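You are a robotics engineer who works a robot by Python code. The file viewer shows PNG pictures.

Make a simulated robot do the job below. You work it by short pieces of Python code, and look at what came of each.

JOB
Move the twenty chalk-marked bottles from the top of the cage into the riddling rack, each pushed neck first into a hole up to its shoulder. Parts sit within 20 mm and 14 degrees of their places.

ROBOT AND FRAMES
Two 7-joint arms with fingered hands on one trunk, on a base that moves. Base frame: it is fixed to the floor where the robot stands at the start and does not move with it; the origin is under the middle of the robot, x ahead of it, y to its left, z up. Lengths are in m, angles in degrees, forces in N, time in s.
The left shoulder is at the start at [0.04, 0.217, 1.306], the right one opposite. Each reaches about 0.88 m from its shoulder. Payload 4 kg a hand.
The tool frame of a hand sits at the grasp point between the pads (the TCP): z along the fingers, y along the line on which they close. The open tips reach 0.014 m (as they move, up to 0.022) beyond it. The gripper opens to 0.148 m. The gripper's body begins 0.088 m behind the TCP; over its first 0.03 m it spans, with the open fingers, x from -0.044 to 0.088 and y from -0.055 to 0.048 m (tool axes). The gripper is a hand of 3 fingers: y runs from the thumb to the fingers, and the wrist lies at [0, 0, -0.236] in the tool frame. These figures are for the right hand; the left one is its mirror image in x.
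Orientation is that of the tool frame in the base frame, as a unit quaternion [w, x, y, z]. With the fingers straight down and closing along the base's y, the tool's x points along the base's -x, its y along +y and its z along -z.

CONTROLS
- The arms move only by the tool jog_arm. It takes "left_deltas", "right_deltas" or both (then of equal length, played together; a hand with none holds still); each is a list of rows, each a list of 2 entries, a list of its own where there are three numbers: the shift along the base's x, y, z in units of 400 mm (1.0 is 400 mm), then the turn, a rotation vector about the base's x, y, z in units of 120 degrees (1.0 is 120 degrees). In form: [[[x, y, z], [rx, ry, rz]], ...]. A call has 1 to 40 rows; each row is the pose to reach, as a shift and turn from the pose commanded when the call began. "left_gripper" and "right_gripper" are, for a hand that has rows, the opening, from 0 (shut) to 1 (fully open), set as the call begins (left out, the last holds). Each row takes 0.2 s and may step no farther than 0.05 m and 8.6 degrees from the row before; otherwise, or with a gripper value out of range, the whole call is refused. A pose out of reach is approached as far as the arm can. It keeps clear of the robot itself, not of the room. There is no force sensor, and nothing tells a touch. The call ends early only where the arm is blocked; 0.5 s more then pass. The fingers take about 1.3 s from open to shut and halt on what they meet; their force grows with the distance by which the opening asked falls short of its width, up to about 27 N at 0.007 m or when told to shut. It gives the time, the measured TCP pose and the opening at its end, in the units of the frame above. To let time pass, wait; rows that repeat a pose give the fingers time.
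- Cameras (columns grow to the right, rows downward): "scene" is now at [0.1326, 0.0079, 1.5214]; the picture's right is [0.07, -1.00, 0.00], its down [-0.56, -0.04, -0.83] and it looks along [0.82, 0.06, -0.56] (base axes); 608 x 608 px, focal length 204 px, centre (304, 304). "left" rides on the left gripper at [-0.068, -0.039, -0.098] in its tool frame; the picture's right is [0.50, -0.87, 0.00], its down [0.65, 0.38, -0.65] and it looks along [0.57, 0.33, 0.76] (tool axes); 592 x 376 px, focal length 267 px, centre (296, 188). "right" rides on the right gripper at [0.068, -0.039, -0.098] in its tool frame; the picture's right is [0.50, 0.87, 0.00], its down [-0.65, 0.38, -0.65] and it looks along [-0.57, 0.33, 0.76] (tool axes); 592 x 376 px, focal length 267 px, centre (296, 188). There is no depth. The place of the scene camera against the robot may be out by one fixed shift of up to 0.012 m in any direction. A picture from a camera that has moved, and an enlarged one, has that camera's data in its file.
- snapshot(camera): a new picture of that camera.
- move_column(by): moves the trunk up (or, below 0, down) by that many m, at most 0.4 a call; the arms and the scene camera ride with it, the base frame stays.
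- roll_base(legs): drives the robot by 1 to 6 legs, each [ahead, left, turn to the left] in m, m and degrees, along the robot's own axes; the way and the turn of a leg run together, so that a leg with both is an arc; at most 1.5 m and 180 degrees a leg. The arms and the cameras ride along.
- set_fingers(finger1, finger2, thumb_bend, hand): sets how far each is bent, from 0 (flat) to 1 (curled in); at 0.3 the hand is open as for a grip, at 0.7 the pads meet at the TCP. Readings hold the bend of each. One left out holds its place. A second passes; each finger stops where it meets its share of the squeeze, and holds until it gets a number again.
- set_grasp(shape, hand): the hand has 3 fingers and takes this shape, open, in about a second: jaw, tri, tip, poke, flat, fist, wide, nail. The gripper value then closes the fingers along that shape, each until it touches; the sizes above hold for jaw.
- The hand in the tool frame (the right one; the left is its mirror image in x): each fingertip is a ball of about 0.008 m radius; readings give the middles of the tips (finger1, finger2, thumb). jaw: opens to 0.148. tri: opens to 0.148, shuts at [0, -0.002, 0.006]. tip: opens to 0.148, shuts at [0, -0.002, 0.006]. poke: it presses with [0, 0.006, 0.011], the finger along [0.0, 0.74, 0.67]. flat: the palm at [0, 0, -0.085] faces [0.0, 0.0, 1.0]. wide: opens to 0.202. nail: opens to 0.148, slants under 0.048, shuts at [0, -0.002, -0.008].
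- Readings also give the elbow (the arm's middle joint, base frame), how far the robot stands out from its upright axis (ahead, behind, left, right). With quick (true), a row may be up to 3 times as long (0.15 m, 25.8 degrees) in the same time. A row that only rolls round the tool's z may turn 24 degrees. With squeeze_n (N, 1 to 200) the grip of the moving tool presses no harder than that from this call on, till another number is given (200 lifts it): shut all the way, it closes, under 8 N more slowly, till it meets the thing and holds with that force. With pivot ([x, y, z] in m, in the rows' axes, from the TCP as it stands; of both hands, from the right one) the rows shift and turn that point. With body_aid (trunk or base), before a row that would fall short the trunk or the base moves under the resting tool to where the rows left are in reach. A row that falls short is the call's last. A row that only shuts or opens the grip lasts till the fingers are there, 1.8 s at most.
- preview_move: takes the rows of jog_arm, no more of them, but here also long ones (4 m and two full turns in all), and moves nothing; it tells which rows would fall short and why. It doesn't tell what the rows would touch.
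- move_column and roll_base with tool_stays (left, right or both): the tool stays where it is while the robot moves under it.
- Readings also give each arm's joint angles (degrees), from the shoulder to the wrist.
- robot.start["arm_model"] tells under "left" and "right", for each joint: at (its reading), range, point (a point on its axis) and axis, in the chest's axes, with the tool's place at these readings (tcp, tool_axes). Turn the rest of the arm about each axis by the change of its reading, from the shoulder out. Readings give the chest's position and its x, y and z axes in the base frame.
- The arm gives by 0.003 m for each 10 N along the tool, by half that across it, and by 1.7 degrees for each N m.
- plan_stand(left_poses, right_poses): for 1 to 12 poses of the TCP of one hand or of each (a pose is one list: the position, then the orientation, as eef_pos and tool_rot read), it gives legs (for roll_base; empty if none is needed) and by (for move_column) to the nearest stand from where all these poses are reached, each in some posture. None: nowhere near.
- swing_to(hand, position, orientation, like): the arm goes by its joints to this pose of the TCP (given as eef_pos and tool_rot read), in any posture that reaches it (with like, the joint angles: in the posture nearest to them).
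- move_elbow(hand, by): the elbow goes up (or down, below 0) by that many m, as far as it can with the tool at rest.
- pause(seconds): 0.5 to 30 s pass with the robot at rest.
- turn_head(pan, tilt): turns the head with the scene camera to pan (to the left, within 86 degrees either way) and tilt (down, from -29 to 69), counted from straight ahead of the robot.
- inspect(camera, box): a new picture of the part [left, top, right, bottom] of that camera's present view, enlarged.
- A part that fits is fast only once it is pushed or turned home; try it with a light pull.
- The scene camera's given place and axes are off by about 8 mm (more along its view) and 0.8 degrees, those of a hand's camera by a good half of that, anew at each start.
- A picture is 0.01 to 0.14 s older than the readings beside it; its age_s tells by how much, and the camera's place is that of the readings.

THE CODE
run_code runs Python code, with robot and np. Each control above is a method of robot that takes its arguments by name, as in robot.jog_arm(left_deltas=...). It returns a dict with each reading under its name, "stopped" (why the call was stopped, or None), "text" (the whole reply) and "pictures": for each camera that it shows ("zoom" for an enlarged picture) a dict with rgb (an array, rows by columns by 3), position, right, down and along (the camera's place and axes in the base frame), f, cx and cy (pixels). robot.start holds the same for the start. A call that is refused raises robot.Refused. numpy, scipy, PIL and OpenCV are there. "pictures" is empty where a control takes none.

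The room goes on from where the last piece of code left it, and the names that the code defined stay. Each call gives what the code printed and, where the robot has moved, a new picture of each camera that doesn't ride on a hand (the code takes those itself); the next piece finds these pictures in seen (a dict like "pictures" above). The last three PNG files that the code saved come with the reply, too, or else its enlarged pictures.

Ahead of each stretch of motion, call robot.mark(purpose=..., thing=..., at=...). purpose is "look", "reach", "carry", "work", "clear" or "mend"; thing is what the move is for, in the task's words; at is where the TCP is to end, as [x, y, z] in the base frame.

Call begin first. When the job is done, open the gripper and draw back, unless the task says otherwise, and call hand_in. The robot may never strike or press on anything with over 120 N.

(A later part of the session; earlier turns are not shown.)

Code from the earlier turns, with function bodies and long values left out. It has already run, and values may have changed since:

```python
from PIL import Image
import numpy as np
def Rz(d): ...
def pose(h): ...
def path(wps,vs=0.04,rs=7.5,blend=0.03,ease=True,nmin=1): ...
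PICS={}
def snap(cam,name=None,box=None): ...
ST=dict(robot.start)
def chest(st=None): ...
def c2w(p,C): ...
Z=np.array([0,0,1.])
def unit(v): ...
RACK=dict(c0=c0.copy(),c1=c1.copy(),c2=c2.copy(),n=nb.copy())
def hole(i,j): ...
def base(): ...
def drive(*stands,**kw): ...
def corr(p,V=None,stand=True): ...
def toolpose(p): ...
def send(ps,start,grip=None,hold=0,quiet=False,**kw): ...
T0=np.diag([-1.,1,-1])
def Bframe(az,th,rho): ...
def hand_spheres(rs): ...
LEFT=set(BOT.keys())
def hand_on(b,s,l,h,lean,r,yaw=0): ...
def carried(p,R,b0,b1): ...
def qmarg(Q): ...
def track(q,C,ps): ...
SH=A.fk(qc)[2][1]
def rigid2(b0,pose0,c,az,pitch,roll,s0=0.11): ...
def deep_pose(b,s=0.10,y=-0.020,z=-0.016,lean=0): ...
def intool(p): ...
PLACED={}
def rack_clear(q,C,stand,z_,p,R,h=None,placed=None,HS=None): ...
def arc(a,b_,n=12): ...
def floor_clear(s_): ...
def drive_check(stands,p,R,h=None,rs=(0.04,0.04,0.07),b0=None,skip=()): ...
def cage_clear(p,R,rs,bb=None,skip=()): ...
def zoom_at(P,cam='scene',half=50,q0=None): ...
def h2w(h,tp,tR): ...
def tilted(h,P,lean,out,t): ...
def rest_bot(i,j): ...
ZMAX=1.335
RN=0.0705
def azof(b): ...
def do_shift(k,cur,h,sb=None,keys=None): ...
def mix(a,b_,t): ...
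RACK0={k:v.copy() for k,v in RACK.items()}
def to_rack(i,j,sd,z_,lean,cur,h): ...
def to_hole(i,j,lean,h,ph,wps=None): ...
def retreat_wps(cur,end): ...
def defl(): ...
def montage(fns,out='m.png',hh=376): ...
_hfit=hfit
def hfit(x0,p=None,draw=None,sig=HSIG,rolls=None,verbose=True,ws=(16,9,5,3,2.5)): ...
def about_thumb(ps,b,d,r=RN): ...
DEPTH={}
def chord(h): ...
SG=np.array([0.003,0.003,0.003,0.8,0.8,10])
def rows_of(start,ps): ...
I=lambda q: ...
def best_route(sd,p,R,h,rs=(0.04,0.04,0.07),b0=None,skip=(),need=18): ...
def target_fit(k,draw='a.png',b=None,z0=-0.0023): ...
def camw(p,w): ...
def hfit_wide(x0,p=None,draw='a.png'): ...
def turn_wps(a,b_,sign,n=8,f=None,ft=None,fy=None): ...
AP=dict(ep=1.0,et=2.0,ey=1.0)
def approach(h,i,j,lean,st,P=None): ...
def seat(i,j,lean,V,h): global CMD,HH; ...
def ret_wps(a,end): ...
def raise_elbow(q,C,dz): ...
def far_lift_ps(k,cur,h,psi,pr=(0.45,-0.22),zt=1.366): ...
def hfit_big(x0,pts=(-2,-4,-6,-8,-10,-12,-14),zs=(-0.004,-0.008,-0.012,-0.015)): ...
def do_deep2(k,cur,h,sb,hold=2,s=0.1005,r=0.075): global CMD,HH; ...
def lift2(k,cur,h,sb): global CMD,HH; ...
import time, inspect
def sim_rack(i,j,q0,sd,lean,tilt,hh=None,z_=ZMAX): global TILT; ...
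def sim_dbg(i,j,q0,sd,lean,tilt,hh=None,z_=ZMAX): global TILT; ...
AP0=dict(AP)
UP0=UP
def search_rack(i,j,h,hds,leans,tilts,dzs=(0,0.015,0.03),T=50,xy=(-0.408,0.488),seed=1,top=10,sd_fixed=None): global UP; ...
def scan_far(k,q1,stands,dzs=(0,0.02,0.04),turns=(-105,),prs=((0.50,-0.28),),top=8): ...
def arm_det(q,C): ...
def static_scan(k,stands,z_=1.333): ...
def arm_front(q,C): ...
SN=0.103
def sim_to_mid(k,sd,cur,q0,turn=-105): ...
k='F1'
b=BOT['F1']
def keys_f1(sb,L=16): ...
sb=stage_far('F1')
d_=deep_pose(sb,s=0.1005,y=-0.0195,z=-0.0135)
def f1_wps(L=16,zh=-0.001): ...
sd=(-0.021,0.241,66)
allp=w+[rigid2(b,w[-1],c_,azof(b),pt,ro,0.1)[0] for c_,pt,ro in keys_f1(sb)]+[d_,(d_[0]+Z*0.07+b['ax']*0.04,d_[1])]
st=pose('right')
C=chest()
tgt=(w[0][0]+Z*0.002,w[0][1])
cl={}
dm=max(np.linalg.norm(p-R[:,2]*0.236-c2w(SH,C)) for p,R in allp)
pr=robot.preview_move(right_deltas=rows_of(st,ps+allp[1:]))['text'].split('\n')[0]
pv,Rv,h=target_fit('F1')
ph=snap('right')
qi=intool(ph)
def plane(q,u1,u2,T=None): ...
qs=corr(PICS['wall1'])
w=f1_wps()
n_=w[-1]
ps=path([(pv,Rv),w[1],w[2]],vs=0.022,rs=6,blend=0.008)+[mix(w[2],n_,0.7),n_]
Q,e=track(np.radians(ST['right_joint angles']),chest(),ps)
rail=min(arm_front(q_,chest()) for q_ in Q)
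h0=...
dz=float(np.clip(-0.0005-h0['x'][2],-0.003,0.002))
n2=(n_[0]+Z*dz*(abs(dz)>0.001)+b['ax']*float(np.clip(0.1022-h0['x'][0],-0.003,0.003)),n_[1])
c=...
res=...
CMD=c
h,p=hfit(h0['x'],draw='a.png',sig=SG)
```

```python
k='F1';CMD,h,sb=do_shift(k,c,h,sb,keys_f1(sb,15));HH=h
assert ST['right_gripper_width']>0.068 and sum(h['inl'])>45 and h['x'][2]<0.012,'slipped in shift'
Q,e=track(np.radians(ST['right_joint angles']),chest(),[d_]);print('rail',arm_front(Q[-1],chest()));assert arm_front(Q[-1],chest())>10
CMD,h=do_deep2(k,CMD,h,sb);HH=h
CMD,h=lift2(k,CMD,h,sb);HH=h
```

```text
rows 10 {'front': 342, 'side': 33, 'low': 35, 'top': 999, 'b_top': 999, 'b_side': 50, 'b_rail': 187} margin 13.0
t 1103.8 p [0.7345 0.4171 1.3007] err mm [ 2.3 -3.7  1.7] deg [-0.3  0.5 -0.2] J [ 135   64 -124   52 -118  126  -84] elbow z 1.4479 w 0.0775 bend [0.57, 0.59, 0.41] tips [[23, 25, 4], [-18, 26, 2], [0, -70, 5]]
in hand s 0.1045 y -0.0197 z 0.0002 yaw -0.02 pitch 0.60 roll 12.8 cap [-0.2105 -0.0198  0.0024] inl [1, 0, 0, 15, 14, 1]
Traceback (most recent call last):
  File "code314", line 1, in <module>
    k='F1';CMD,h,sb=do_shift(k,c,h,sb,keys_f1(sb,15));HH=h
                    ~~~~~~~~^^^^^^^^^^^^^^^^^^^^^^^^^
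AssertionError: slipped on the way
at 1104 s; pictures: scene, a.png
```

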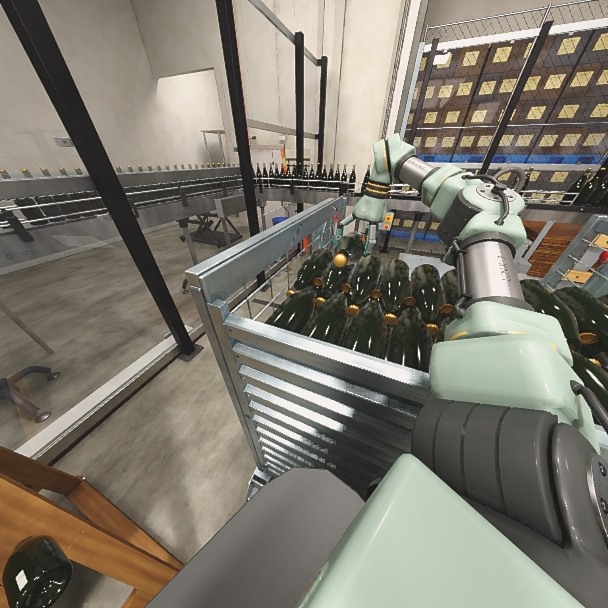

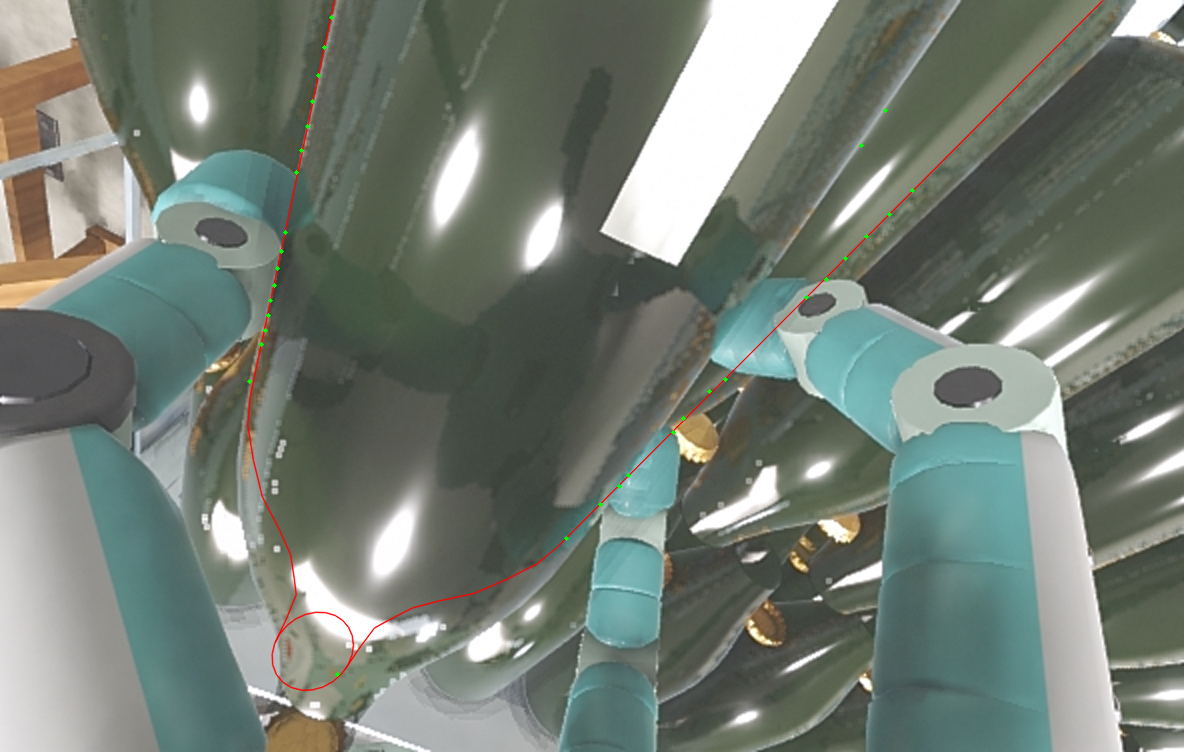

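```python
r_=hfit_big(h['x']) if False else None
p=snap('right');best=None
for pt in(-8,-11,-14,-17):
  for z_ in(0.003,0.007,0.011):
    for yw in(-1,1.5):
      x=np.array([0.106,-0.02,z_,yw,pt,9.]);b_,_=_hfit(x,p,None,np.array([0.004,0.003,0.004,2,3,10]),np.arange(-5,25,1.),False);sc=sum(b_['inl'])+2*b_['inl'][2]
      if best is None or sc>best[0]: best=(sc,x)
h1,_=_hfit(best[1],p,'a.png',np.array([0.004,0.003,0.004,2,3,10]),np.arange(-5,25,1.),True)
bw=h2w(h1,*CMD);print(bw['base'].round(4),bw['ax'].round(3),(bw['base']+bw['ax']*0.105).round(4),sb,CMD[0])
```

```text
in hand s 0.1071 y -0.0204 z 0.0027 yaw 2.97 pitch -8.93 roll 10.7 cap [-0.2051 -0.0098 -0.0296] inl [9, 7, 7, 17, 24, 3]
[0.8367 0.4526 1.2822] [-0.981 -0.104  0.163] [0.7336 0.4416 1.2993] {'base': array([0.8367, 0.4282, 1.2722]), 'ax': array([-0.9996, -0.029 , -0.    ])} [0.7322 0.4208 1.299 ]
at 1104 s; pictures: a.png
```

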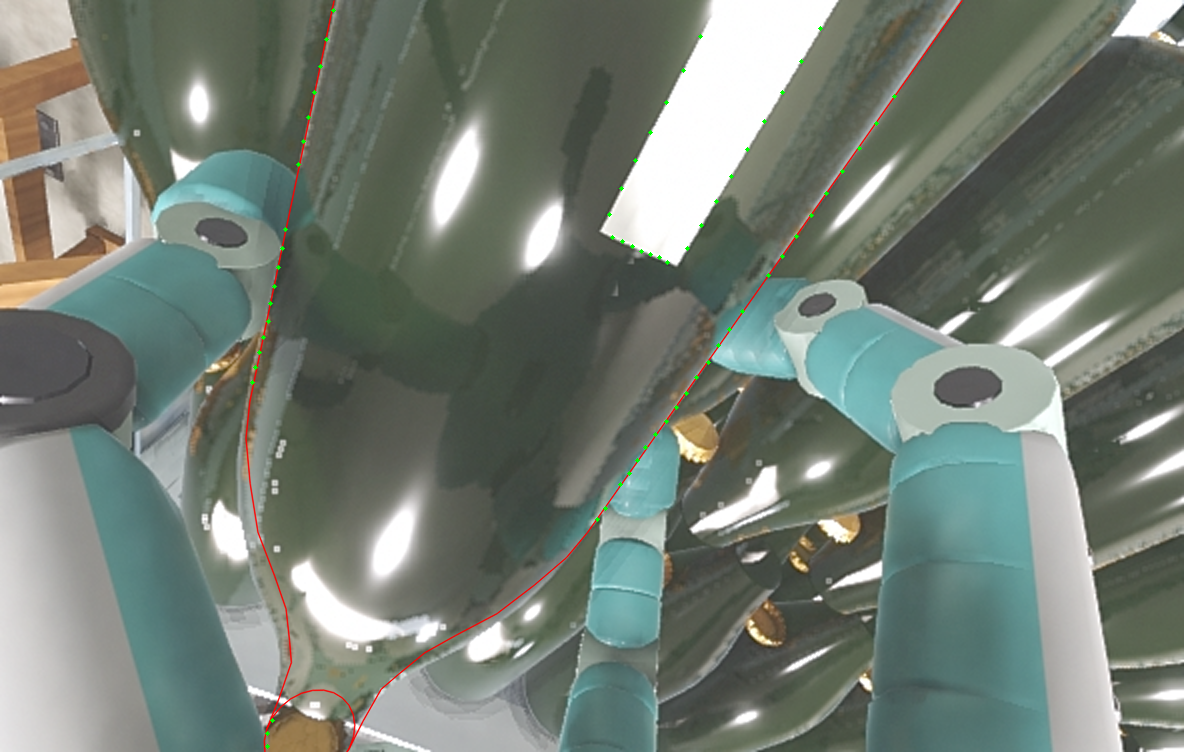

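```python
cur=CMD;R1=Rz(1.0)@cur[1];pg=sb['base']+sb['ax']*0.105;end=(pg-R1@np.array([0,-0.0203,0.0027])-Z*0.0012,R1);print((end[0]-cur[0]).round(4))
ps=[(cur[0]+(end[0]-cur[0])*np.array([fx,fx,fz]),mix(cur,end,fx)[1]) for fx,fz in((0.4,0.12),(0.8,0.4),(1,0.72),(1,0.93),(1,1))]
robot.mark(purpose='carry',thing='chalk-marked bottle, into the free groove for a deeper grip',at=end[0].tolist())
res=send(ps,cur);CMD=end;assert not res['stopped']
h,p=hfit_big(h1['x'],pts=(0,-1.5,-3,-5),zs=(0.001,0.004));HH=h
bw=h2w(h,*CMD);print(((bw['base']+bw['ax']*0.1-sb['base']-sb['ax']*0.1)*1000).round(1),(bw['ax']-sb['ax']).round(3))
```

```text
[ 0.0005 -0.0162 -0.0286]
t 1105.5 p [0.735  0.4003 1.2715] err mm [ 2.3 -4.4  1. ] deg [-0.  -0.6 -0.5] J [ 135   70 -122   60 -119  123  -80] elbow z 1.4289 w 0.0772 bend [0.58, 0.59, 0.41] tips [[21, 24, 3], [-20, 25, 4], [1, -72, 4]]
in hand s 0.1059 y -0.0226 z 0.0025 yaw 1.03 pitch 0.65 roll 11.8 cap [-0.209  -0.0188  0.0049] inl [12, 10, 7, 15, 26, 11]
[ 0.8  2.5 -0.7] [ 0.002 -0.034  0.004]
at 1105 s; pictures: scene, a.png
```

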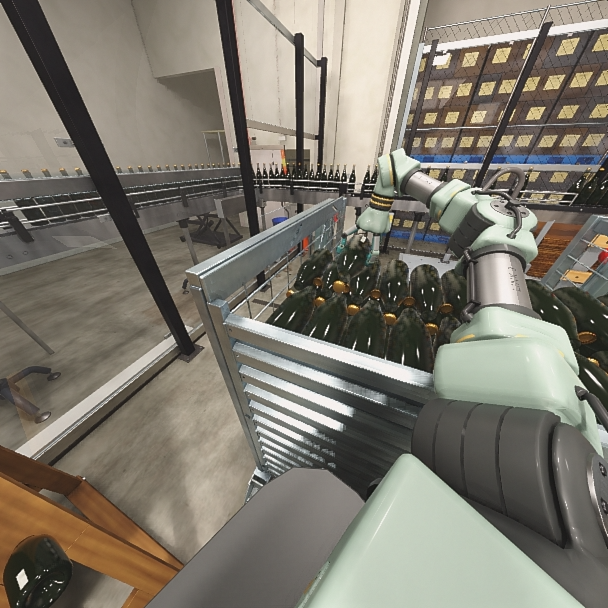

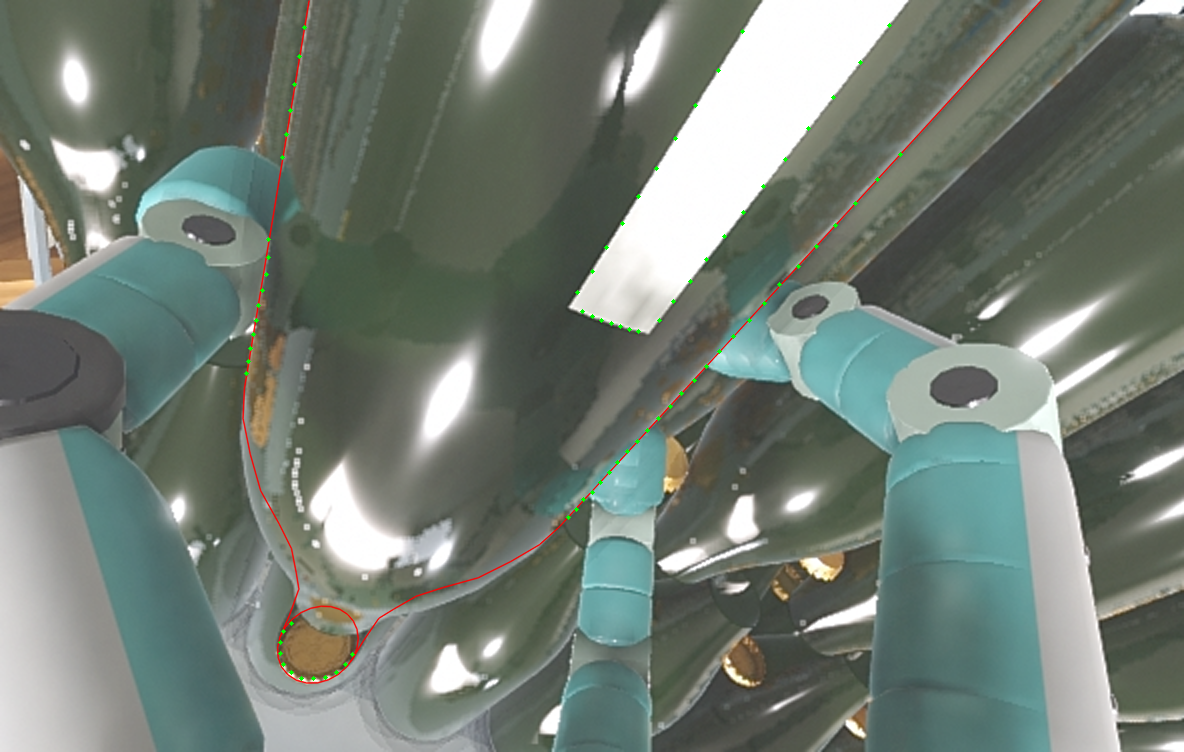

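```python
Q,e=track(np.radians(ST['right_joint angles']),chest(),[mix(CMD,d_,0.5),d_,(d_[0]+Z*0.07+b['ax']*0.04,d_[1])]);print('rail',[round(arm_front(q_,chest())) for q_ in Q],qmarg(Q).min(0).round());assert min(arm_front(q_,chest()) for q_ in Q)>10
CMD,h=do_deep2(k,CMD,h,sb);HH=h
CMD,h=lift2(k,CMD,h,sb);HH=h
```

```text
rail [17, 19, 26] [28. 82. 16. 32. 40. 28. 88.]
t 1108.6 p [0.7393 0.4032 1.2594] err mm [ 2.5 -2.6  0.7] deg [-0.3 -0.  -0.1] J [ 131   63 -127   54 -121  126  -84] elbow z 1.4422 w 0.134 bend [0.34, 0.34, 0.34] tips [[65, 37, 7], [-65, 38, 6], [0, -75, 6]]
in hand s 0.1016 y -0.0205 z -0.0131 yaw 0.14 pitch 0.43 roll 21.7 cap [-0.2134 -0.02   -0.0115] inl [14, 14, 7, 12, 25, 8]
  close1 1110.0 [0.5, 0.51, 0.38] [2.3, 2.9]
  close2 1110.7 [0.56, 0.56, 0.42] [11.3, 11.5]
t 1112.7 p [0.6994 0.4023 1.3296] err mm [ 3.5 -2.3 -1.1] deg [-0.3  0.1 -0.2] J [ 143   61 -132   60 -125  137  -85] elbow z 1.4825 w 0.0785 bend [0.56, 0.56, 0.42] tips [[24, 28, 5], [-24, 28, 5], [0, -67, 4]]
in hand s 0.1010 y -0.0170 z -0.0147 yaw 0.05 pitch 0.31 roll 25.3 cap [-0.214  -0.0169 -0.0135] inl [14, 14, 6, 21, 24, 10]
at 1113 s; pictures: scene, a.png
```

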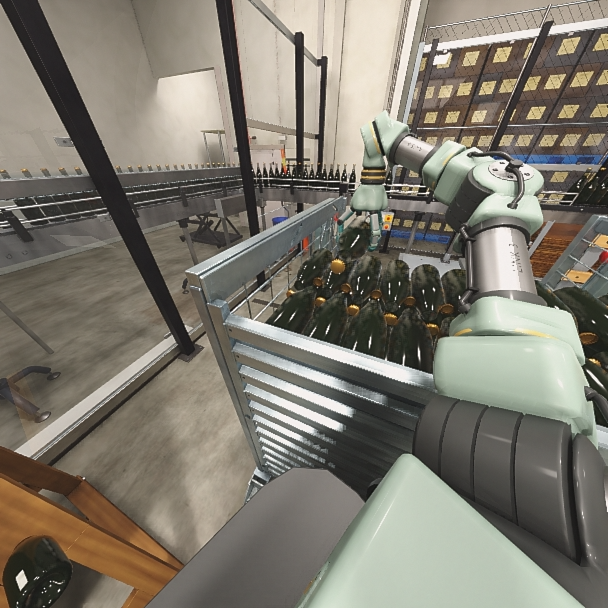

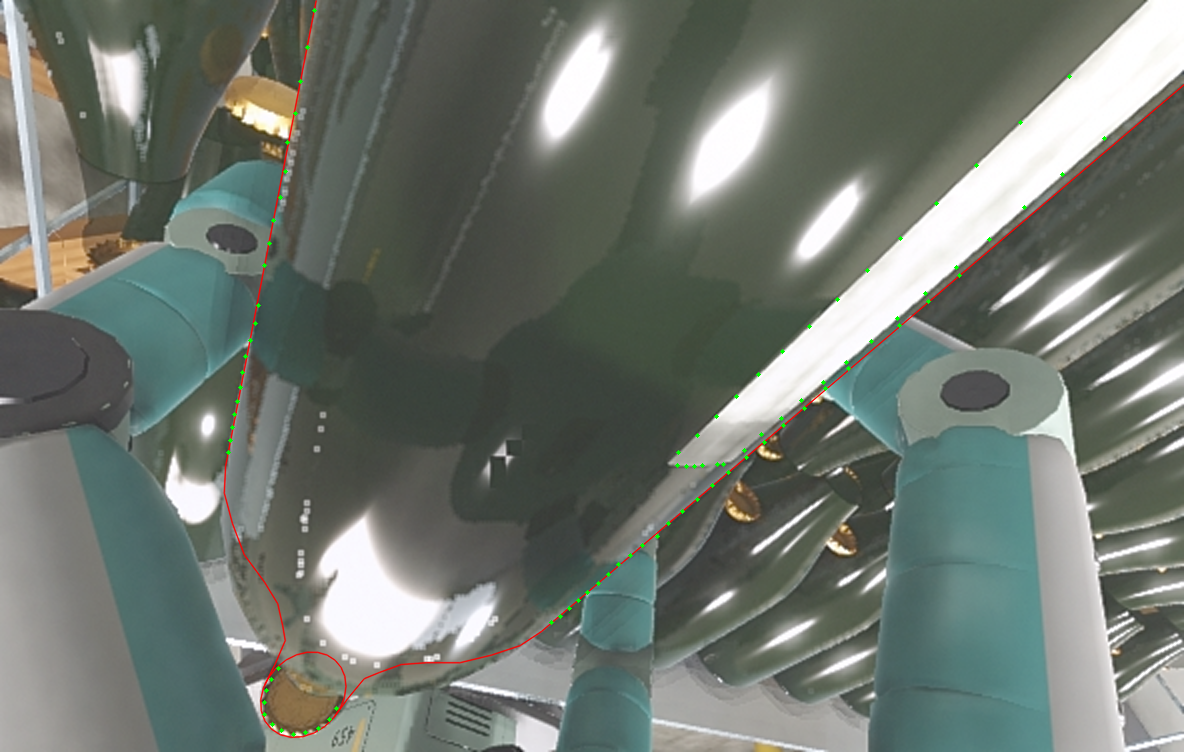

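```python
LEFT.discard('F1');C=chest();q0=np.radians(ST['right_joint angles']);cand=[];t0=time.time()
RACK.update({k_:v.copy() for k_,v in RACK0.items()})
for t in PLACED: PLACED[t]=rest_bot(*t)
for psi in(-80,-60,-40):
  for pr in((0.36,-0.47),(0.38,-0.50),(0.40,-0.45),(0.36,-0.42),(0.42,-0.48)):
    ps=far_lift_ps('F1',CMD,h,psi,pr,zt=1.362);Q,e=track(q0,C,ps);cl={}
    for p_,R_ in ps:
        pp=p_-Z*0.005
        for kk,v in cage_clear(pp,R_,[.04,.04,.07],h2w(h,pp,R_)).items(): cl[kk]=min(cl.get(kk,999),v)
    ba=min(rack_clear(q_,C,tuple(base()),ZMAX,p_,R_,h)[kk] for q_,(p_,R_) in zip(Q[::2],ps[::2]) for kk in('barm','bbody'));m=qmarg(Q).min(0);ac=min(arm_front(q_,C) for q_ in Q)
    rt=None
    if e<0.002 and cl['b_side']>=28:
        try: rt=best_route((-0.408,0.486,165),*ps[-1],h,need=28)
        except RuntimeError: pass
    print(psi,pr,ps[-1][0].round(2),'e %.3f'%e,'m',round(m.min()),m.argmin()+1,'side',cl['b_side'],'rail',cl['b_rail'],'self %.3f arm %.0f'%(ba,ac),I(Q[-1]),rt and np.round(rt[0][0],2).tolist())
    if rt: cand.append((psi,pr,Q[-1],ps))
print(time.time()-t0)
```

```text
-80 (0.36, -0.47) [0.56 0.38 1.36] e 0.000 m 0 6 side 1 rail 144 self 0.044 arm 22 [150, 70, -117, 95, -142, 164, 6] None
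-80 (0.38, -0.5) [0.6  0.39 1.36] e 0.000 m 3 6 side -4 rail 146 self 0.056 arm 23 [149, 68, -119, 86, -142, 161, 1] None
-80 (0.4, -0.45) [0.56 0.42 1.36] e 0.000 m 6 6 side -16 rail 144 self 0.050 arm 24 [140, 65, -109, 90, -137, 158, 13] None
-80 (0.36, -0.42) [0.51 0.4  1.36] e 0.000 m 1 6 side -16 rail 135 self 0.037 arm 22 [142, 68, -106, 101, -137, 163, 19] None
-80 (0.42, -0.48) [0.59 0.43 1.36] e 0.000 m 9 6 side -16 rail 146 self 0.061 arm 24 [140, 63, -113, 81, -138, 155, 6] None
-60 (0.36, -0.47) [0.56 0.38 1.36] e 0.000 m 4 6 side 19 rail 136 self 0.067 arm 23 [152, 69, -120, 95, -138, 160, -11] None
-60 (0.38, -0.5) [0.6  0.39 1.36] e 0.000 m 7 6 side 14 rail 145 self 0.080 arm 24 [151, 67, -123, 86, -138, 157, -16] None
-60 (0.4, -0.45) [0.56 0.42 1.36] e 0.000 m 10 6 side -16 rail 136 self 0.073 arm 25 [142, 64, -113, 90, -133, 154, -5] None
-60 (0.36, -0.42) [0.51 0.4  1.36] e 0.000 m 6 6 side -2 rail 115 self 0.056 arm 23 [145, 67, -109, 101, -132, 158, 2] None
-60 (0.42, -0.48) [0.59 0.43 1.36] e 0.000 m 12 6 side -16 rail 144 self 0.084 arm 25 [142, 62, -116, 81, -134, 152, -11] None
-40 (0.36, -0.47) [0.56 0.38 1.36] e 0.000 m 7 6 side 60 rail 108 self 0.091 arm 24 [154, 69, -123, 95, -134, 157, -28] [-0.4, 0.31, 66.1]
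-40 (0.38, -0.5) [0.6  0.39 1.36] e 0.000 m 10 6 side 54 rail 134 self 0.100 arm 25 [153, 67, -126, 86, -134, 154, -34] [-0.46, 0.28, 66.1]
-40 (0.4, -0.45) [0.56 0.42 1.36] e 0.000 m 14 6 side 15 rail 108 self 0.096 arm 25 [145, 64, -116, 90, -129, 150, -22] None
-40 (0.36, -0.42) [0.51 0.4  1.36] e 0.000 m 9 6 side 38 rail 84 self 0.080 arm 24 [147, 67, -113, 101, -128, 155, -15] [-0.4, 0.28, 66.1]
-40 (0.42, -0.48) [0.59 0.43 1.36] e 0.000 m 15 3 side 10 rail 133 self 0.103 arm 26 [144, 62, -119, 81, -130, 148, -29] None
7.4220335483551025
at 1113 s; pictures: none, as the robot has not moved
```

```python
t0=time.time();rng=np.random.default_rng(2)
for psi,pr in((-30,(0.40,-0.46)),(-35,(0.385,-0.46))):
    ps=far_lift_ps('F1',CMD,h,psi,pr,zt=1.362);Q,e=track(q0,C,ps);cl={}
    for p_,R_ in ps:
        pp=p_-Z*0.005
        for kk,v in cage_clear(pp,R_,[.04,.04,.07],h2w(h,pp,R_)).items(): cl[kk]=min(cl.get(kk,999),v)
    try: rt=best_route((-0.408,0.486,165),*ps[-1],h,need=32)
    except RuntimeError: rt=None
    print(psi,pr,qmarg(Q).min(0).round(),cl,rt)
    qs_={0:Q[-1],0.03:raise_elbow(Q[-1],C,0.03)};out=[];t1=time.time();print(I(qs_[0.03]))
    while time.time()-t1<35:
        dz2=float(rng.choice([0,0.03]));hd=round(rng.uniform(148,178));lean=round(rng.uniform(-22,0));tilt=2.0
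        AP.update(ep=round(rng.uniform(0.4,1.1),2),et=round(rng.uniform(0.6,2.5),2),ey=round(rng.uniform(0.6,2.0),2));UP=round(rng.uniform(0.0,0.05),3)
        e,m,cl,qf,_=sim_rack(0,0,qs_[dz2],(-0.408,0.486,hd),lean,tilt,h,1.331)
        if m is not None and e<0.002 and cl['bboard']>15 and cl['barm']>35 and cl['board']>25 and cl['placed']>8 and cl['bbody']>30: out.append((int(m.min()),int(m.argmin()+1),dz2,hd,lean,dict(AP),UP,qf,cl['barm'],cl['placed']))
    out.sort(key=lambda t:-t[0]+abs(t[4])*0.08)
    for dz2 in(0,0.03):
        for t in [t for t in out if t[2]==dz2][:3]: print('  ',t)
AP.update(AP0);UP=UP0
```

```text
-30 (0.4, -0.46) [21. 83. 14. 40. 36. 15. 89.] {'front': 194, 'side': 102, 'low': 50, 'top': 999, 'b_top': 999, 'b_side': 46, 'b_rail': 99} ([(np.float64(-0.46), np.float64(0.277495), np.float64(66.1)), (-0.408, 0.486, 165)], {'floor': 23, 'front': 71, 'side': 67, 'low': 50, 'top': 1000, 'b_top': 1000, 'b_side': 34, 'b_rail': 56})
[158, 59, -138, 88, -110, 133, -26]
   (21, 4, 0.0, 164, -15, {'ep': 0.53, 'et': 2.48, 'ey': 1.47}, 0.009, [78, 71, -75, 49, -106, 115, 106], 62, 18)
   (20, 6, 0.0, 165, -21, {'ep': 0.61, 'et': 2.36, 'ey': 1.7}, 0.001, [76, 76, -76, 56, -95, 105, 112], 60, 13)
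   (19, 6, 0.0, 171, -14, {'ep': 0.5, 'et': 2.4, 'ey': 1.32}, 0.003, [90, 82, -95, 54, -95, 110, 108], 59, 18)
   (13, 4, 0.03, 156, -18, {'ep': 0.53, 'et': 1.18, 'ey': 1.75}, 0.023, [95, 58, -109, 42, -80, 103, 105], 75, 15)
   (12, 3, 0.03, 159, -18, {'ep': 0.96, 'et': 1.56, 'ey': 1.83}, 0.025, [96, 63, -109, 47, -80, 102, 107], 73, 15)
   (12, 3, 0.03, 155, -21, {'ep': 0.52, 'et': 1.28, 'ey': 0.72}, 0.008, [93, 59, -106, 45, -78, 100, 108], 87, 13)
-35 (0.385, -0.46) [20. 81. 15. 41. 34. 12. 92.] {'front': 188, 'side': 111, 'low': 50, 'top': 999, 'b_top': 999, 'b_side': 46, 'b_rail': 102} ([(np.float64(-0.4), np.float64(0.277495), np.float64(66.1)), (-0.408, 0.486, 165)], {'floor': 22, 'front': 71, 'side': 77, 'low': 50, 'top': 1000, 'b_top': 1000, 'b_side': 32, 'b_rail': 56})
[160, 61, -139, 91, -112, 135, -20]
   (18, 6, 0.0, 167, -18, {'ep': 0.47, 'et': 1.9, 'ey': 1.75}, 0.007, [80, 78, -81, 55, -96, 107, 110], 56, 15)
   (17, 6, 0.0, 160, -17, {'ep': 0.49, 'et': 1.89, 'ey': 1.69}, 0.022, [75, 64, -64, 47, -113, 118, 105], 55, 16)
   (16, 6, 0.0, 164, -19, {'ep': 0.46, 'et': 2.08, 'ey': 1.0}, 0.007, [76, 73, -74, 53, -100, 109, 110], 63, 15)
   (14, 3, 0.03, 158, -19, {'ep': 0.94, 'et': 2.4, 'ey': 1.78}, 0.004, [95, 62, -109, 47, -79, 101, 108], 86, 15)
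   (13, 3, 0.03, 163, -20, {'ep': 0.5, 'et': 2.47, 'ey': 1.76}, 0.018, [101, 72, -115, 53, -76, 97, 110], 86, 14)
   (12, 3, 0.03, 160, -14, {'ep': 1.04, 'et': 1.69, 'ey': 1.78}, 0.022, [96, 62, -110, 44, -84, 107, 104], 74, 18)
at 1113 s; pictures: none, as the robot has not moved
```

```python
ps=far_lift_ps('F1',CMD,h,-30,(0.40,-0.46),zt=1.362);print(robot.preview_move(right_deltas=rows_of(CMD,ps))['text'].split('\n')[0])
robot.mark(purpose='carry',thing='chalk-marked bottle to the riddling rack',at=ps[-1][0].tolist())
res=send(ps,CMD);CMD=ps[-1];assert not res['stopped']
h,p=hfit_wide(h['x'],draw=None);HH=h;assert h['x'][2]<-0.0105 and sum(h['inl'])>50
z1=robot.inspect(camera='scene',box=[260,200,460,400])['pictures']['zoom'];z2=robot.inspect(camera='scene',box=[448,220,608,380])['pictures']['zoom']
Image.fromarray(np.hstack([z1['rgb'],z2['rgb']])).save('b.png');Image.fromarray(p['rgb']).resize((1184,752)).save('a.png')
```

```text
every row is in reach
t 1114.8 p [0.5704 0.4188 1.3615] err mm [ 3.3 -1.2 -0.5] deg [-0.2  0.6 -0. ] J [ 148   64 -121   88 -128  150  -35] elbow z 1.4796 w 0.0785 bend [0.56, 0.56, 0.43] tips [[24, 28, 4], [-24, 29, 4], [0, -66, 5]]
in hand s 0.1008 y -0.0170 z -0.0146 yaw -0.01 pitch 0.18 roll 25.4 cap [-0.2142 -0.017  -0.0139] inl [14, 14, 7, 19, 20, 11]
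at 1115 s; pictures: scene, b.png, a.png
```

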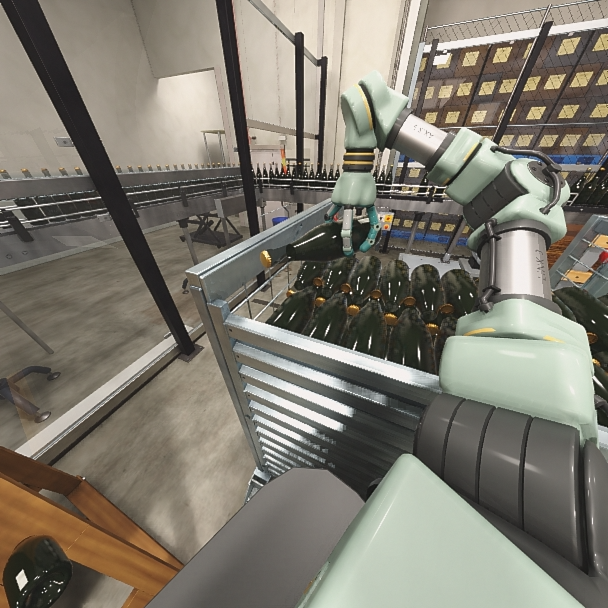

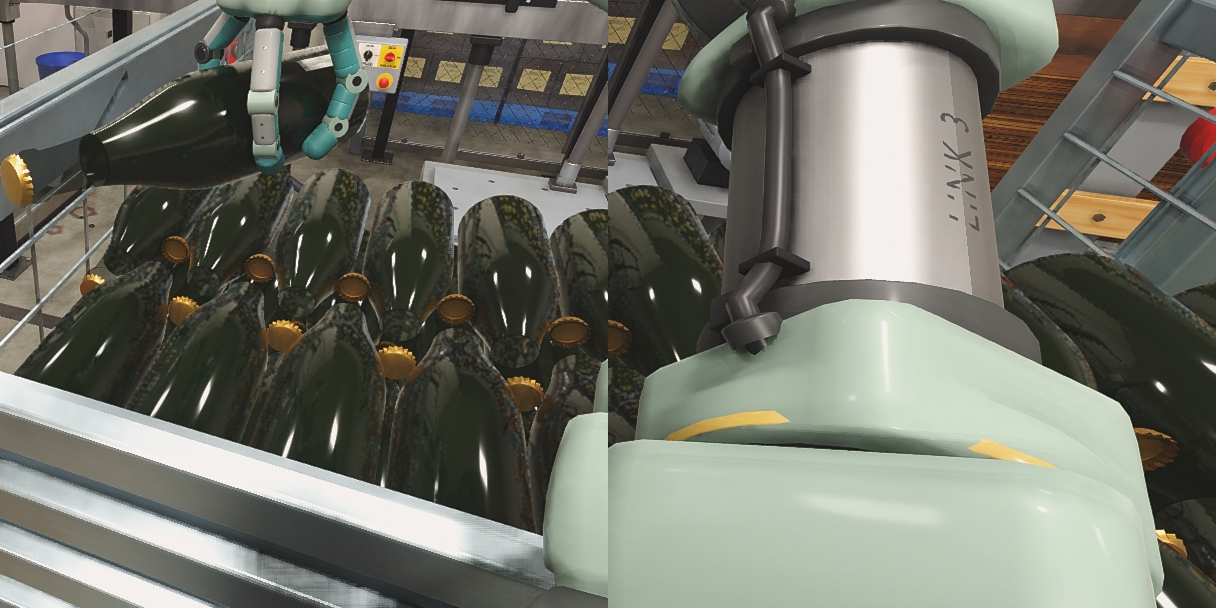

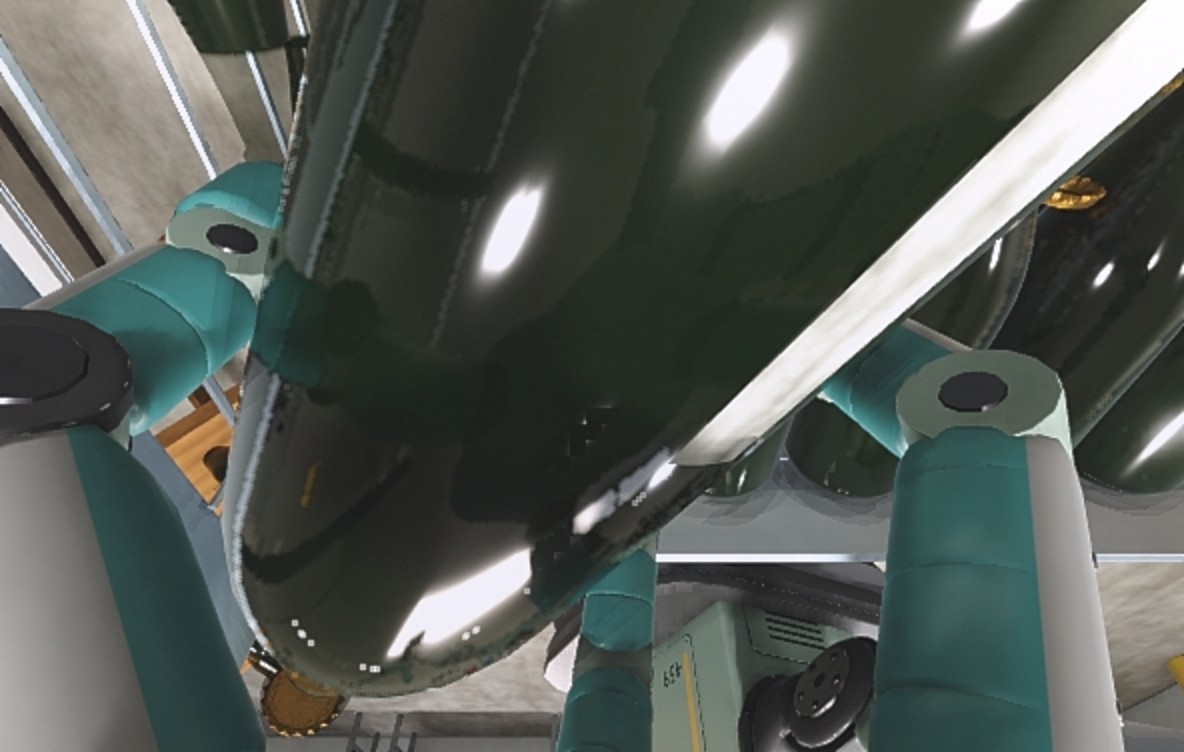

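```python
i,j,lean=0,0,-15
h,ph=to_rack(i,j,(-0.408,0.486,164),ZMAX,lean,CMD,h)
o=search_rack(0,0,h,(160,168),(-18,-6),(2.0,),dzs=(0,),sd_fixed=tuple(base()),T=25,top=5)
```

```text
route [[-0.4, 0.24, 66.1], [-0.41, 0.49, 164.0]] {'floor': 24, 'front': 71, 'side': 83, 'low': 50, 'top': 1000, 'b_top': 1000, 'b_side': 31, 'b_rail': 56}
drive [[-0.156, 0.352, 0.0], [0.256, -0.109, 97.9]] -> [ -0.4109   0.4839 163.5   ] err [-0.0029 -0.0021 -0.5   ] dt 6.7
in hand s 0.1011 y -0.0172 z -0.0142 yaw 0.04 pitch -0.01 roll 25.6 cap [-0.2139 -0.0171 -0.0142] inl [13, 14, 7, 20, 17, 11]
  rack refit: holes 1 rms 0.12 moved mm [ 4.2 -2.9 -1.5] rot [-0.04 -0.01 -0.11]
137
(21, 6, 0.0, 167, -17, 2.0, {'ep': 0.47, 'et': 2.44, 'ey': 1.68}, 0.017, [78, 72, -76, 53, -101, 111, 109], 62, 16)
(20, 6, 0.0, 163, -15, 2.0, {'ep': 0.64, 'et': 2.49, 'ey': 1.94}, 0.004, [79, 71, -76, 51, -104, 114, 107], 61, 18)
(19, 6, 0.0, 161, -13, 2.0, {'ep': 0.64, 'et': 2.29, 'ey': 1.24}, 0.004, [79, 70, -76, 49, -108, 117, 105], 61, 18)
(19, 6, 0.0, 161, -13, 2.0, {'ep': 0.5, 'et': 1.75, 'ey': 1.45}, 0.007, [79, 70, -75, 49, -108, 117, 105], 59, 18)
(19, 6, 0.0, 161, -14, 2.0, {'ep': 0.58, 'et': 2.07, 'ey': 1.17}, 0.004, [79, 70, -75, 50, -106, 116, 106], 61, 18)
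at 1122 s; pictures: scene, 1345_zoom.png
```

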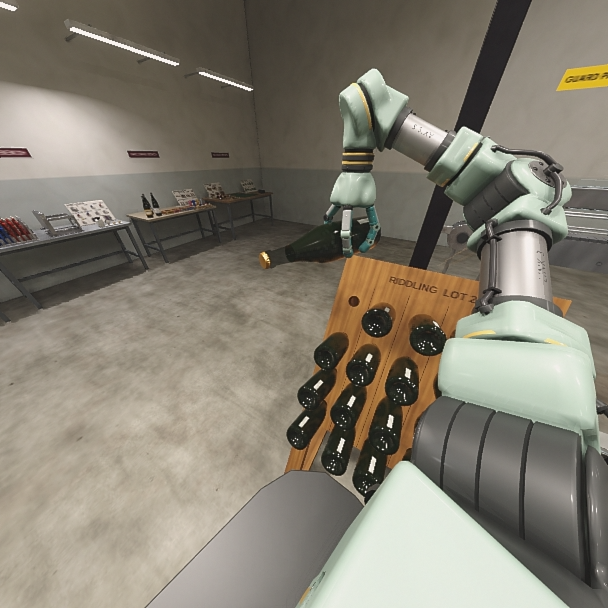

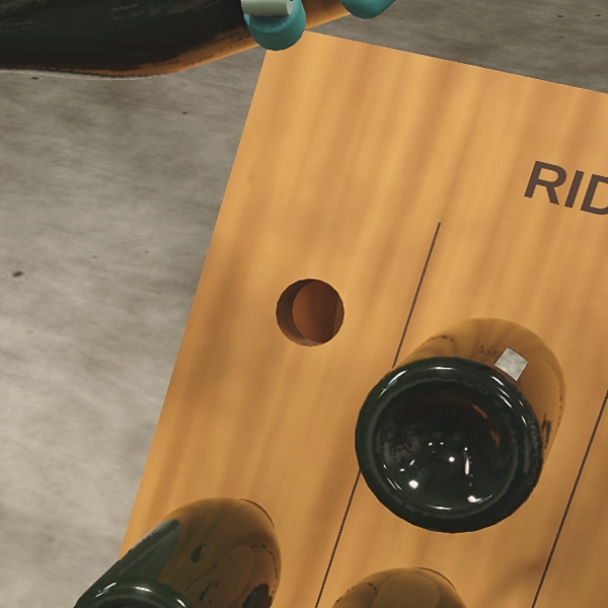

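```python
lean=-15;TILT=2.0;UP=0.017;AP.update(ep=0.52,et=2.4,ey=1.6)
st=toolpose(ph);ps=path(approach(h,i,j,lean,st),vs=0.046,rs=8.0,blend=0.03);C=chest();Q,e=track(np.radians(ST['right_joint angles']),C,ps)
cls=[rack_clear(q_,C,tuple(base()),ST['chest position'][2],p_,R_,h) for q_,(p_,R_) in zip(Q,ps)]
pl=[int(c_['placed']*1000) for c_ in cls];print(pl,[int(c_['bboard']*1000) for c_ in cls],qmarg(Q).min(1).round())
pr=robot.preview_move(right_deltas=rows_of(st,ps+[tilted(h,hole(i,j),lean,o_,TILT) for o_ in(0.07,0.03,-0.005)]))['text'].split('\n')[0];print(pr)
assert min(pl)>=20 and pr.startswith('every')
V,h,inl=to_hole(i,j,lean,h,ph)
```

```text
[146, 112, 94, 82, 71, 62, 55, 50, 47, 45, 46, 49, 53, 58, 61, 53, 47, 42, 39, 40, 42, 40, 28] [230, 212, 208, 207, 209, 213, 218, 224, 231, 228, 217, 198, 171, 145, 121, 101, 85, 73, 63, 56, 52, 40, 21] [18. 23. 25. 25. 25. 25. 24. 24. 23. 22. 22. 21. 21. 21. 22. 23. 24. 27. 31. 36. 42. 37. 39.]
every row is in reach
  rows 24 e 0.0001 margin 18.0 {'board': 174, 'hbody': 283, 'bbody': 249, 'barm': 62, 'bboard': 21, 'placed': 28}
t 1127.0 p [-0.6983  1.0698  1.1668] err mm [-0.2  1.3 -0.3] deg [0.3 0.1 0.1] J [  80   79  -70   81 -100  112  133] elbow z 1.3282 w 0.0763 bend [0.58, 0.57, 0.43] tips [[20, 28, 4], [-21, 26, 4], [0, -67, 4]]
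in hand s 0.1003 y -0.0176 z -0.0139 yaw -0.87 pitch 0.81 roll 25.4 cap [-0.2146 -0.0208 -0.0109] inl [14, 9, 7, 20, 21, 4]
  NO HOLES SEEN
scene fit shift mm [-2.1 -0.5  0.8] along view -0.2 rot [-0.03 -0.04 -0.05] inl [10, 10, 20]
  cap off [-2.8  2.8 23.4  0.5  1.3] by readings [-0.9  2.4 22.5]
at 1127 s; pictures: scene, a.png, b.png
```

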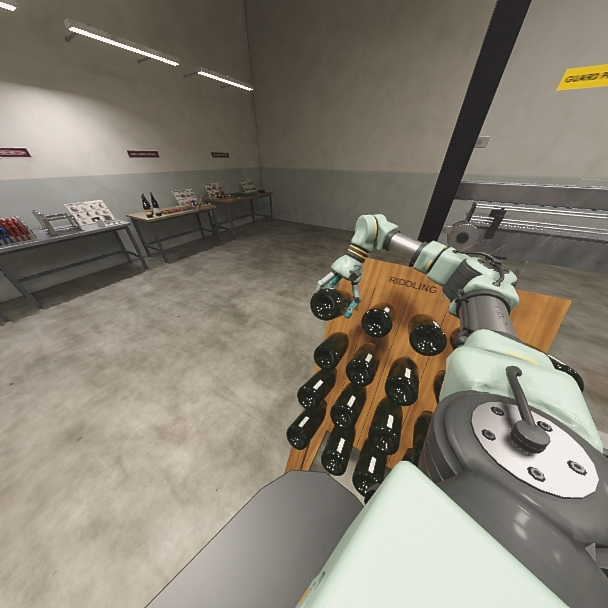

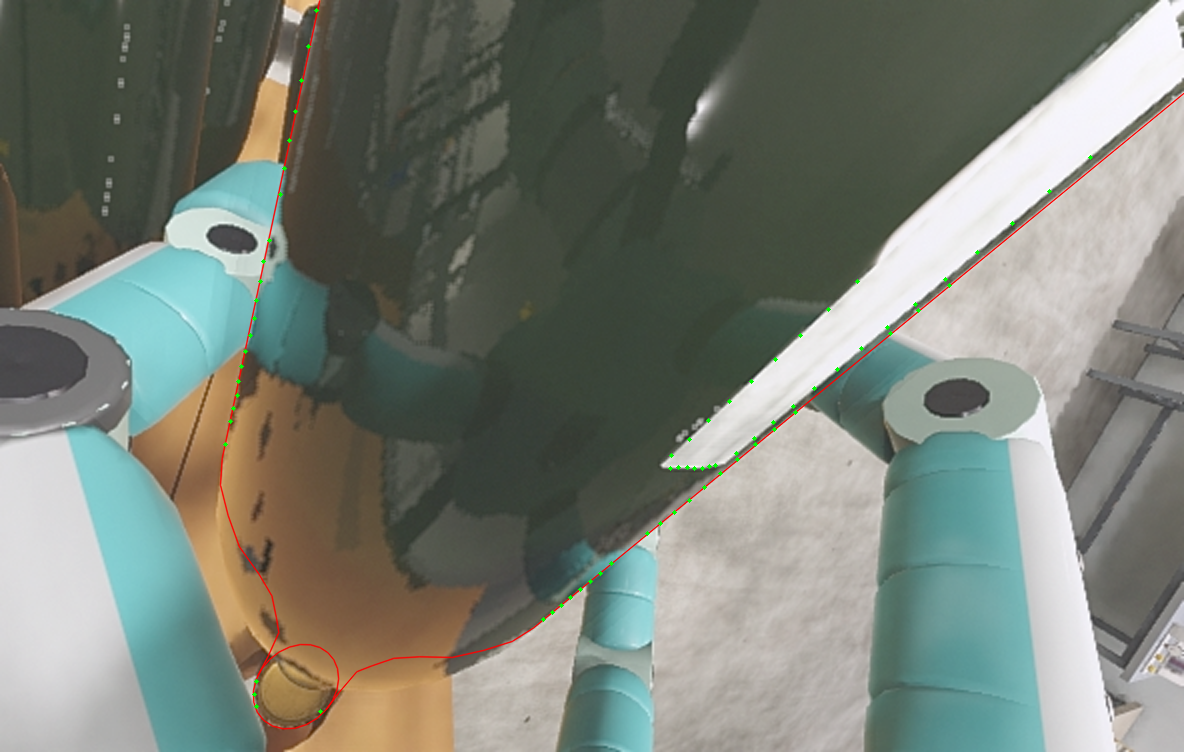

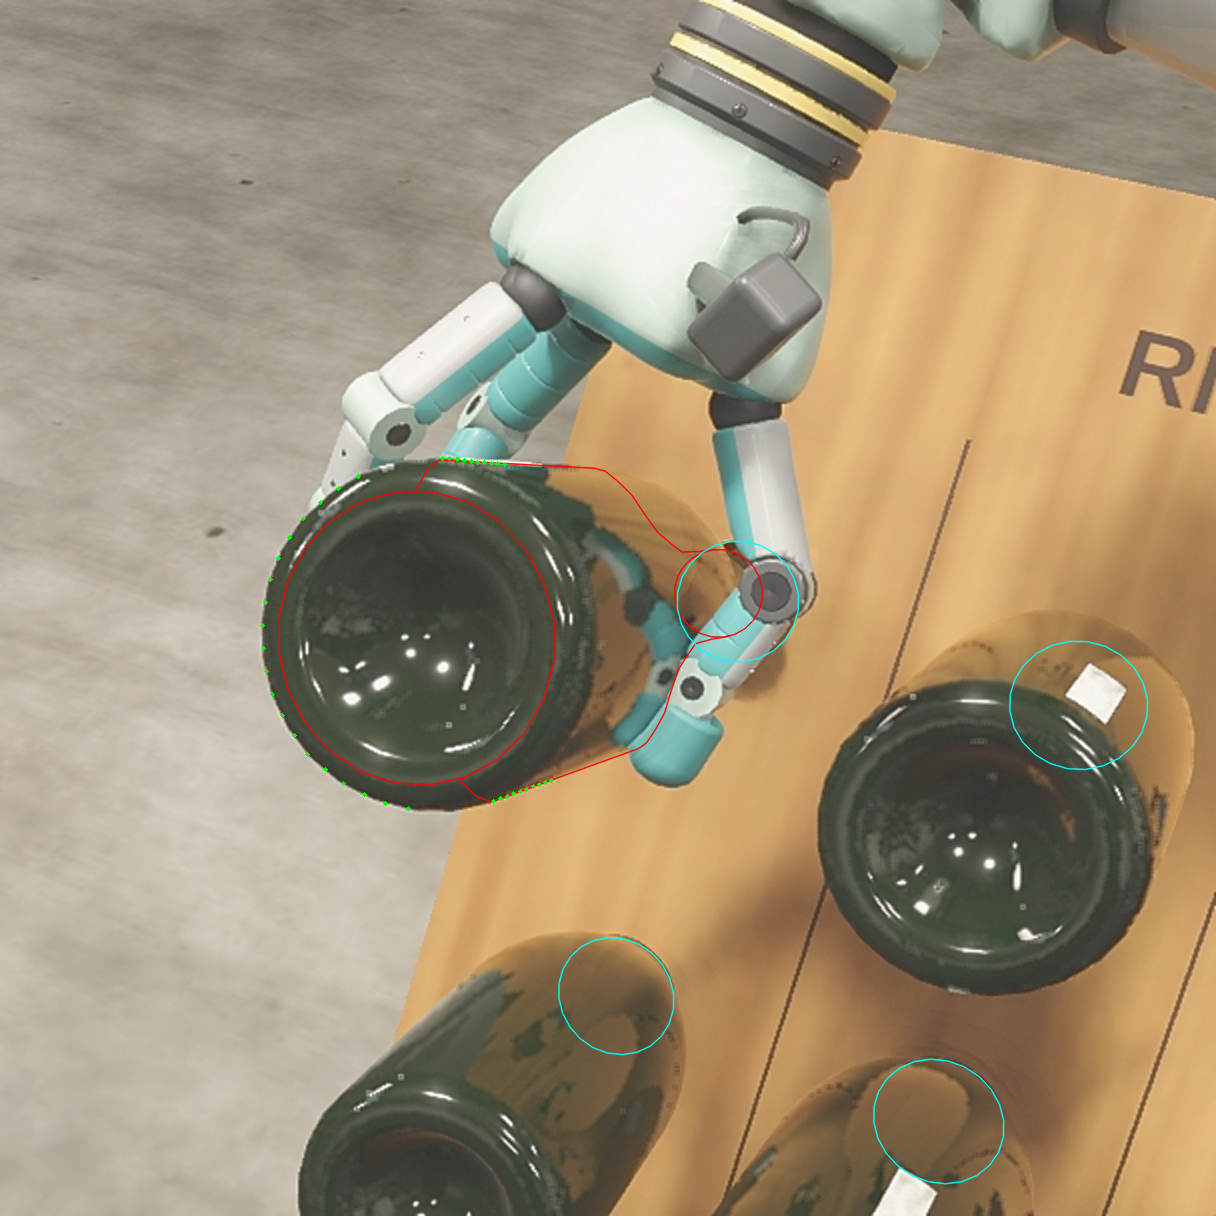

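```python
TILT=1.3
CMD,h=seat(i,j,lean,V,h)
montage(['a.png','b.png']);print(len(PLACED),{t:round(d*1000,1) for t,d in DEPTH.items()})
```

```text
t 1130.0 p [-0.6975  1.1649  1.106 ] err mm [0.4 0.7 6.7] deg [-1.  -0.5 -0.6] J [  79   70  -75   48 -105  116  106] elbow z 1.3108 w 0.0761 bend [0.58, 0.57, 0.43] tips [[20, 28, 4], [-21, 26, 4], [0, -67, 4]]
in hand s 0.1006 y -0.0176 z -0.0140 yaw -1.11 pitch 0.42 roll 25.2 cap [-0.2144 -0.0217 -0.0124] inl [14, 9, 7, 19, 21, 3]
scene fit shift mm [-1.1 -0.7 -0.6] along view 0.2 rot [ 0.03 -0.01 -0.02] inl [9, 10, 20]
  seated: cap off [  2.6   6.5 -89.4   1.1   3.8]
20 {(2, 3): np.float64(88.4), (2, 2): np.float64(90.2), (2, 1): np.float64(89.3), (2, 0): np.float64(87.7), (1, 4): np.float64(88.6), (1, 3): np.float64(87.4), (1, 2): np.float64(89.3), (1, 1): np.float64(88.3), (1, 0): np.float64(86.5), (0, 4): np.float64(86.5), (0, 3): np.float64(85.6), (0, 2): np.float64(91.2), (0, 1): np.float64(90.6)}
at 1132 s; pictures: scene, m.png
```

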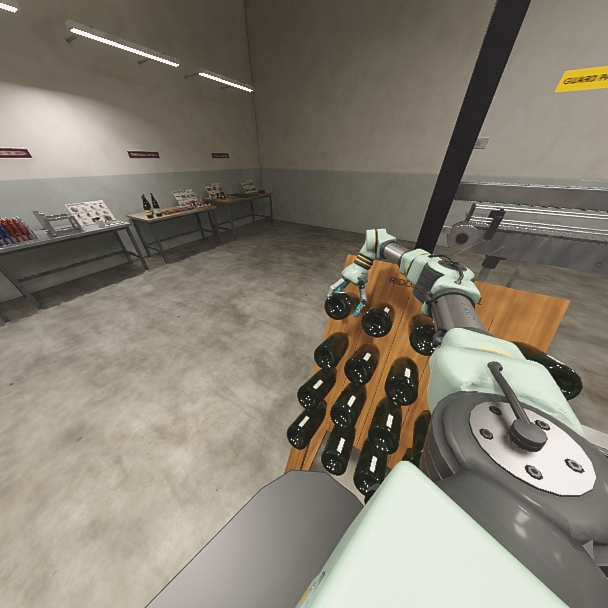

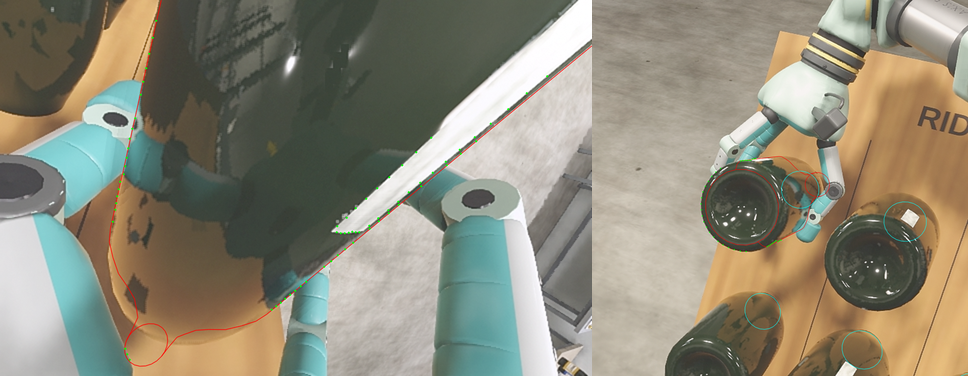

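```python
cur=CMD;sd0=base();z0=ST['chest position'][2]
end=(np.r_[sd0[:2]+Rz(sd0[2])[:2,:2]@np.array([0.47,-0.28]),1.335],Bframe(135,0,0)@T0)
w=retreat_wps(cur,end)[:3];w=w+ret_wps(w[-1],end);ps=path(w,vs=0.046,rs=8.2,blend=0.03)
ps=[mix(cur,w[0],t) for t in(0.05,0.2,0.6,1.0)]+[mix(w[0],ps[0],0.4)]+ps
C=chest();Q,e=track(np.radians(ST['right_joint angles']),C,ps);cl={}
for n_,(q_,(p_,R_)) in enumerate(zip(Q,ps)):
    for kk,v in rack_clear(q_,C,tuple(sd0),z0,p_,R_,None,HS=hand_spheres([0.076]*3),placed={t:b_ for t,b_ in PLACED.items() if n_>8 or t!=(0,0)}).items(): cl[kk]=min(cl.get(kk,999),int(v*1000))
pr=robot.preview_move(right_deltas=rows_of(cur,ps))['text'].split('\n')[0];print(len(ps),e,qmarg(Q).min().round(),cl,pr)
assert e<0.002 and cl['board']>12 and cl['hbody']>20 and cl['placed']>4 and pr.startswith('every')
robot.mark(purpose='clear',thing='last chalk-marked bottle in the rack',at=end[0].tolist())
res=send(ps,cur,grip=0.93);CMD=ps[-1];assert not res['stopped']
sd=(-0.408,0.42,128);print('floor',min(floor_clear(t[:2]) for t in arc(base(),np.array(sd),30)))
robot.mark(purpose='clear',thing='riddling rack',at=carried(*CMD,base(),np.array(sd))[0].tolist())
res=drive(sd);assert not res['stopped']
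z=zoom_at(hole(1,2)+RACK['n']*0.12-Z*0.07,half=125);Image.fromarray(z['rgb']).resize((1216,1216),Image.LANCZOS).save('a.png')
```

```text
17 0.00019987202001253273 16.0 {'board': 42, 'hbody': 246, 'placed': 13} every row is in reach
t 1139.9 p [-0.7809  0.8876  1.3372] err mm [1.1 1.8 2.2] deg [-0.3 -0.5 -0.2] J [ 119   46  -88   92 -126  145  111] elbow z 1.4656 w 0.1391 bend [0.33, 0.32, 0.32] tips [[68, 38, 6], [-66, 40, 6], [0, -77, 6]]
floor 0.024797637828879615
drive [[-0.039, 0.052, -35.5]] -> [ -0.4041   0.424  127.7   ] err [ 0.0039  0.004  -0.3   ] dt 2.3
at 1142 s; pictures: scene, a.png
```

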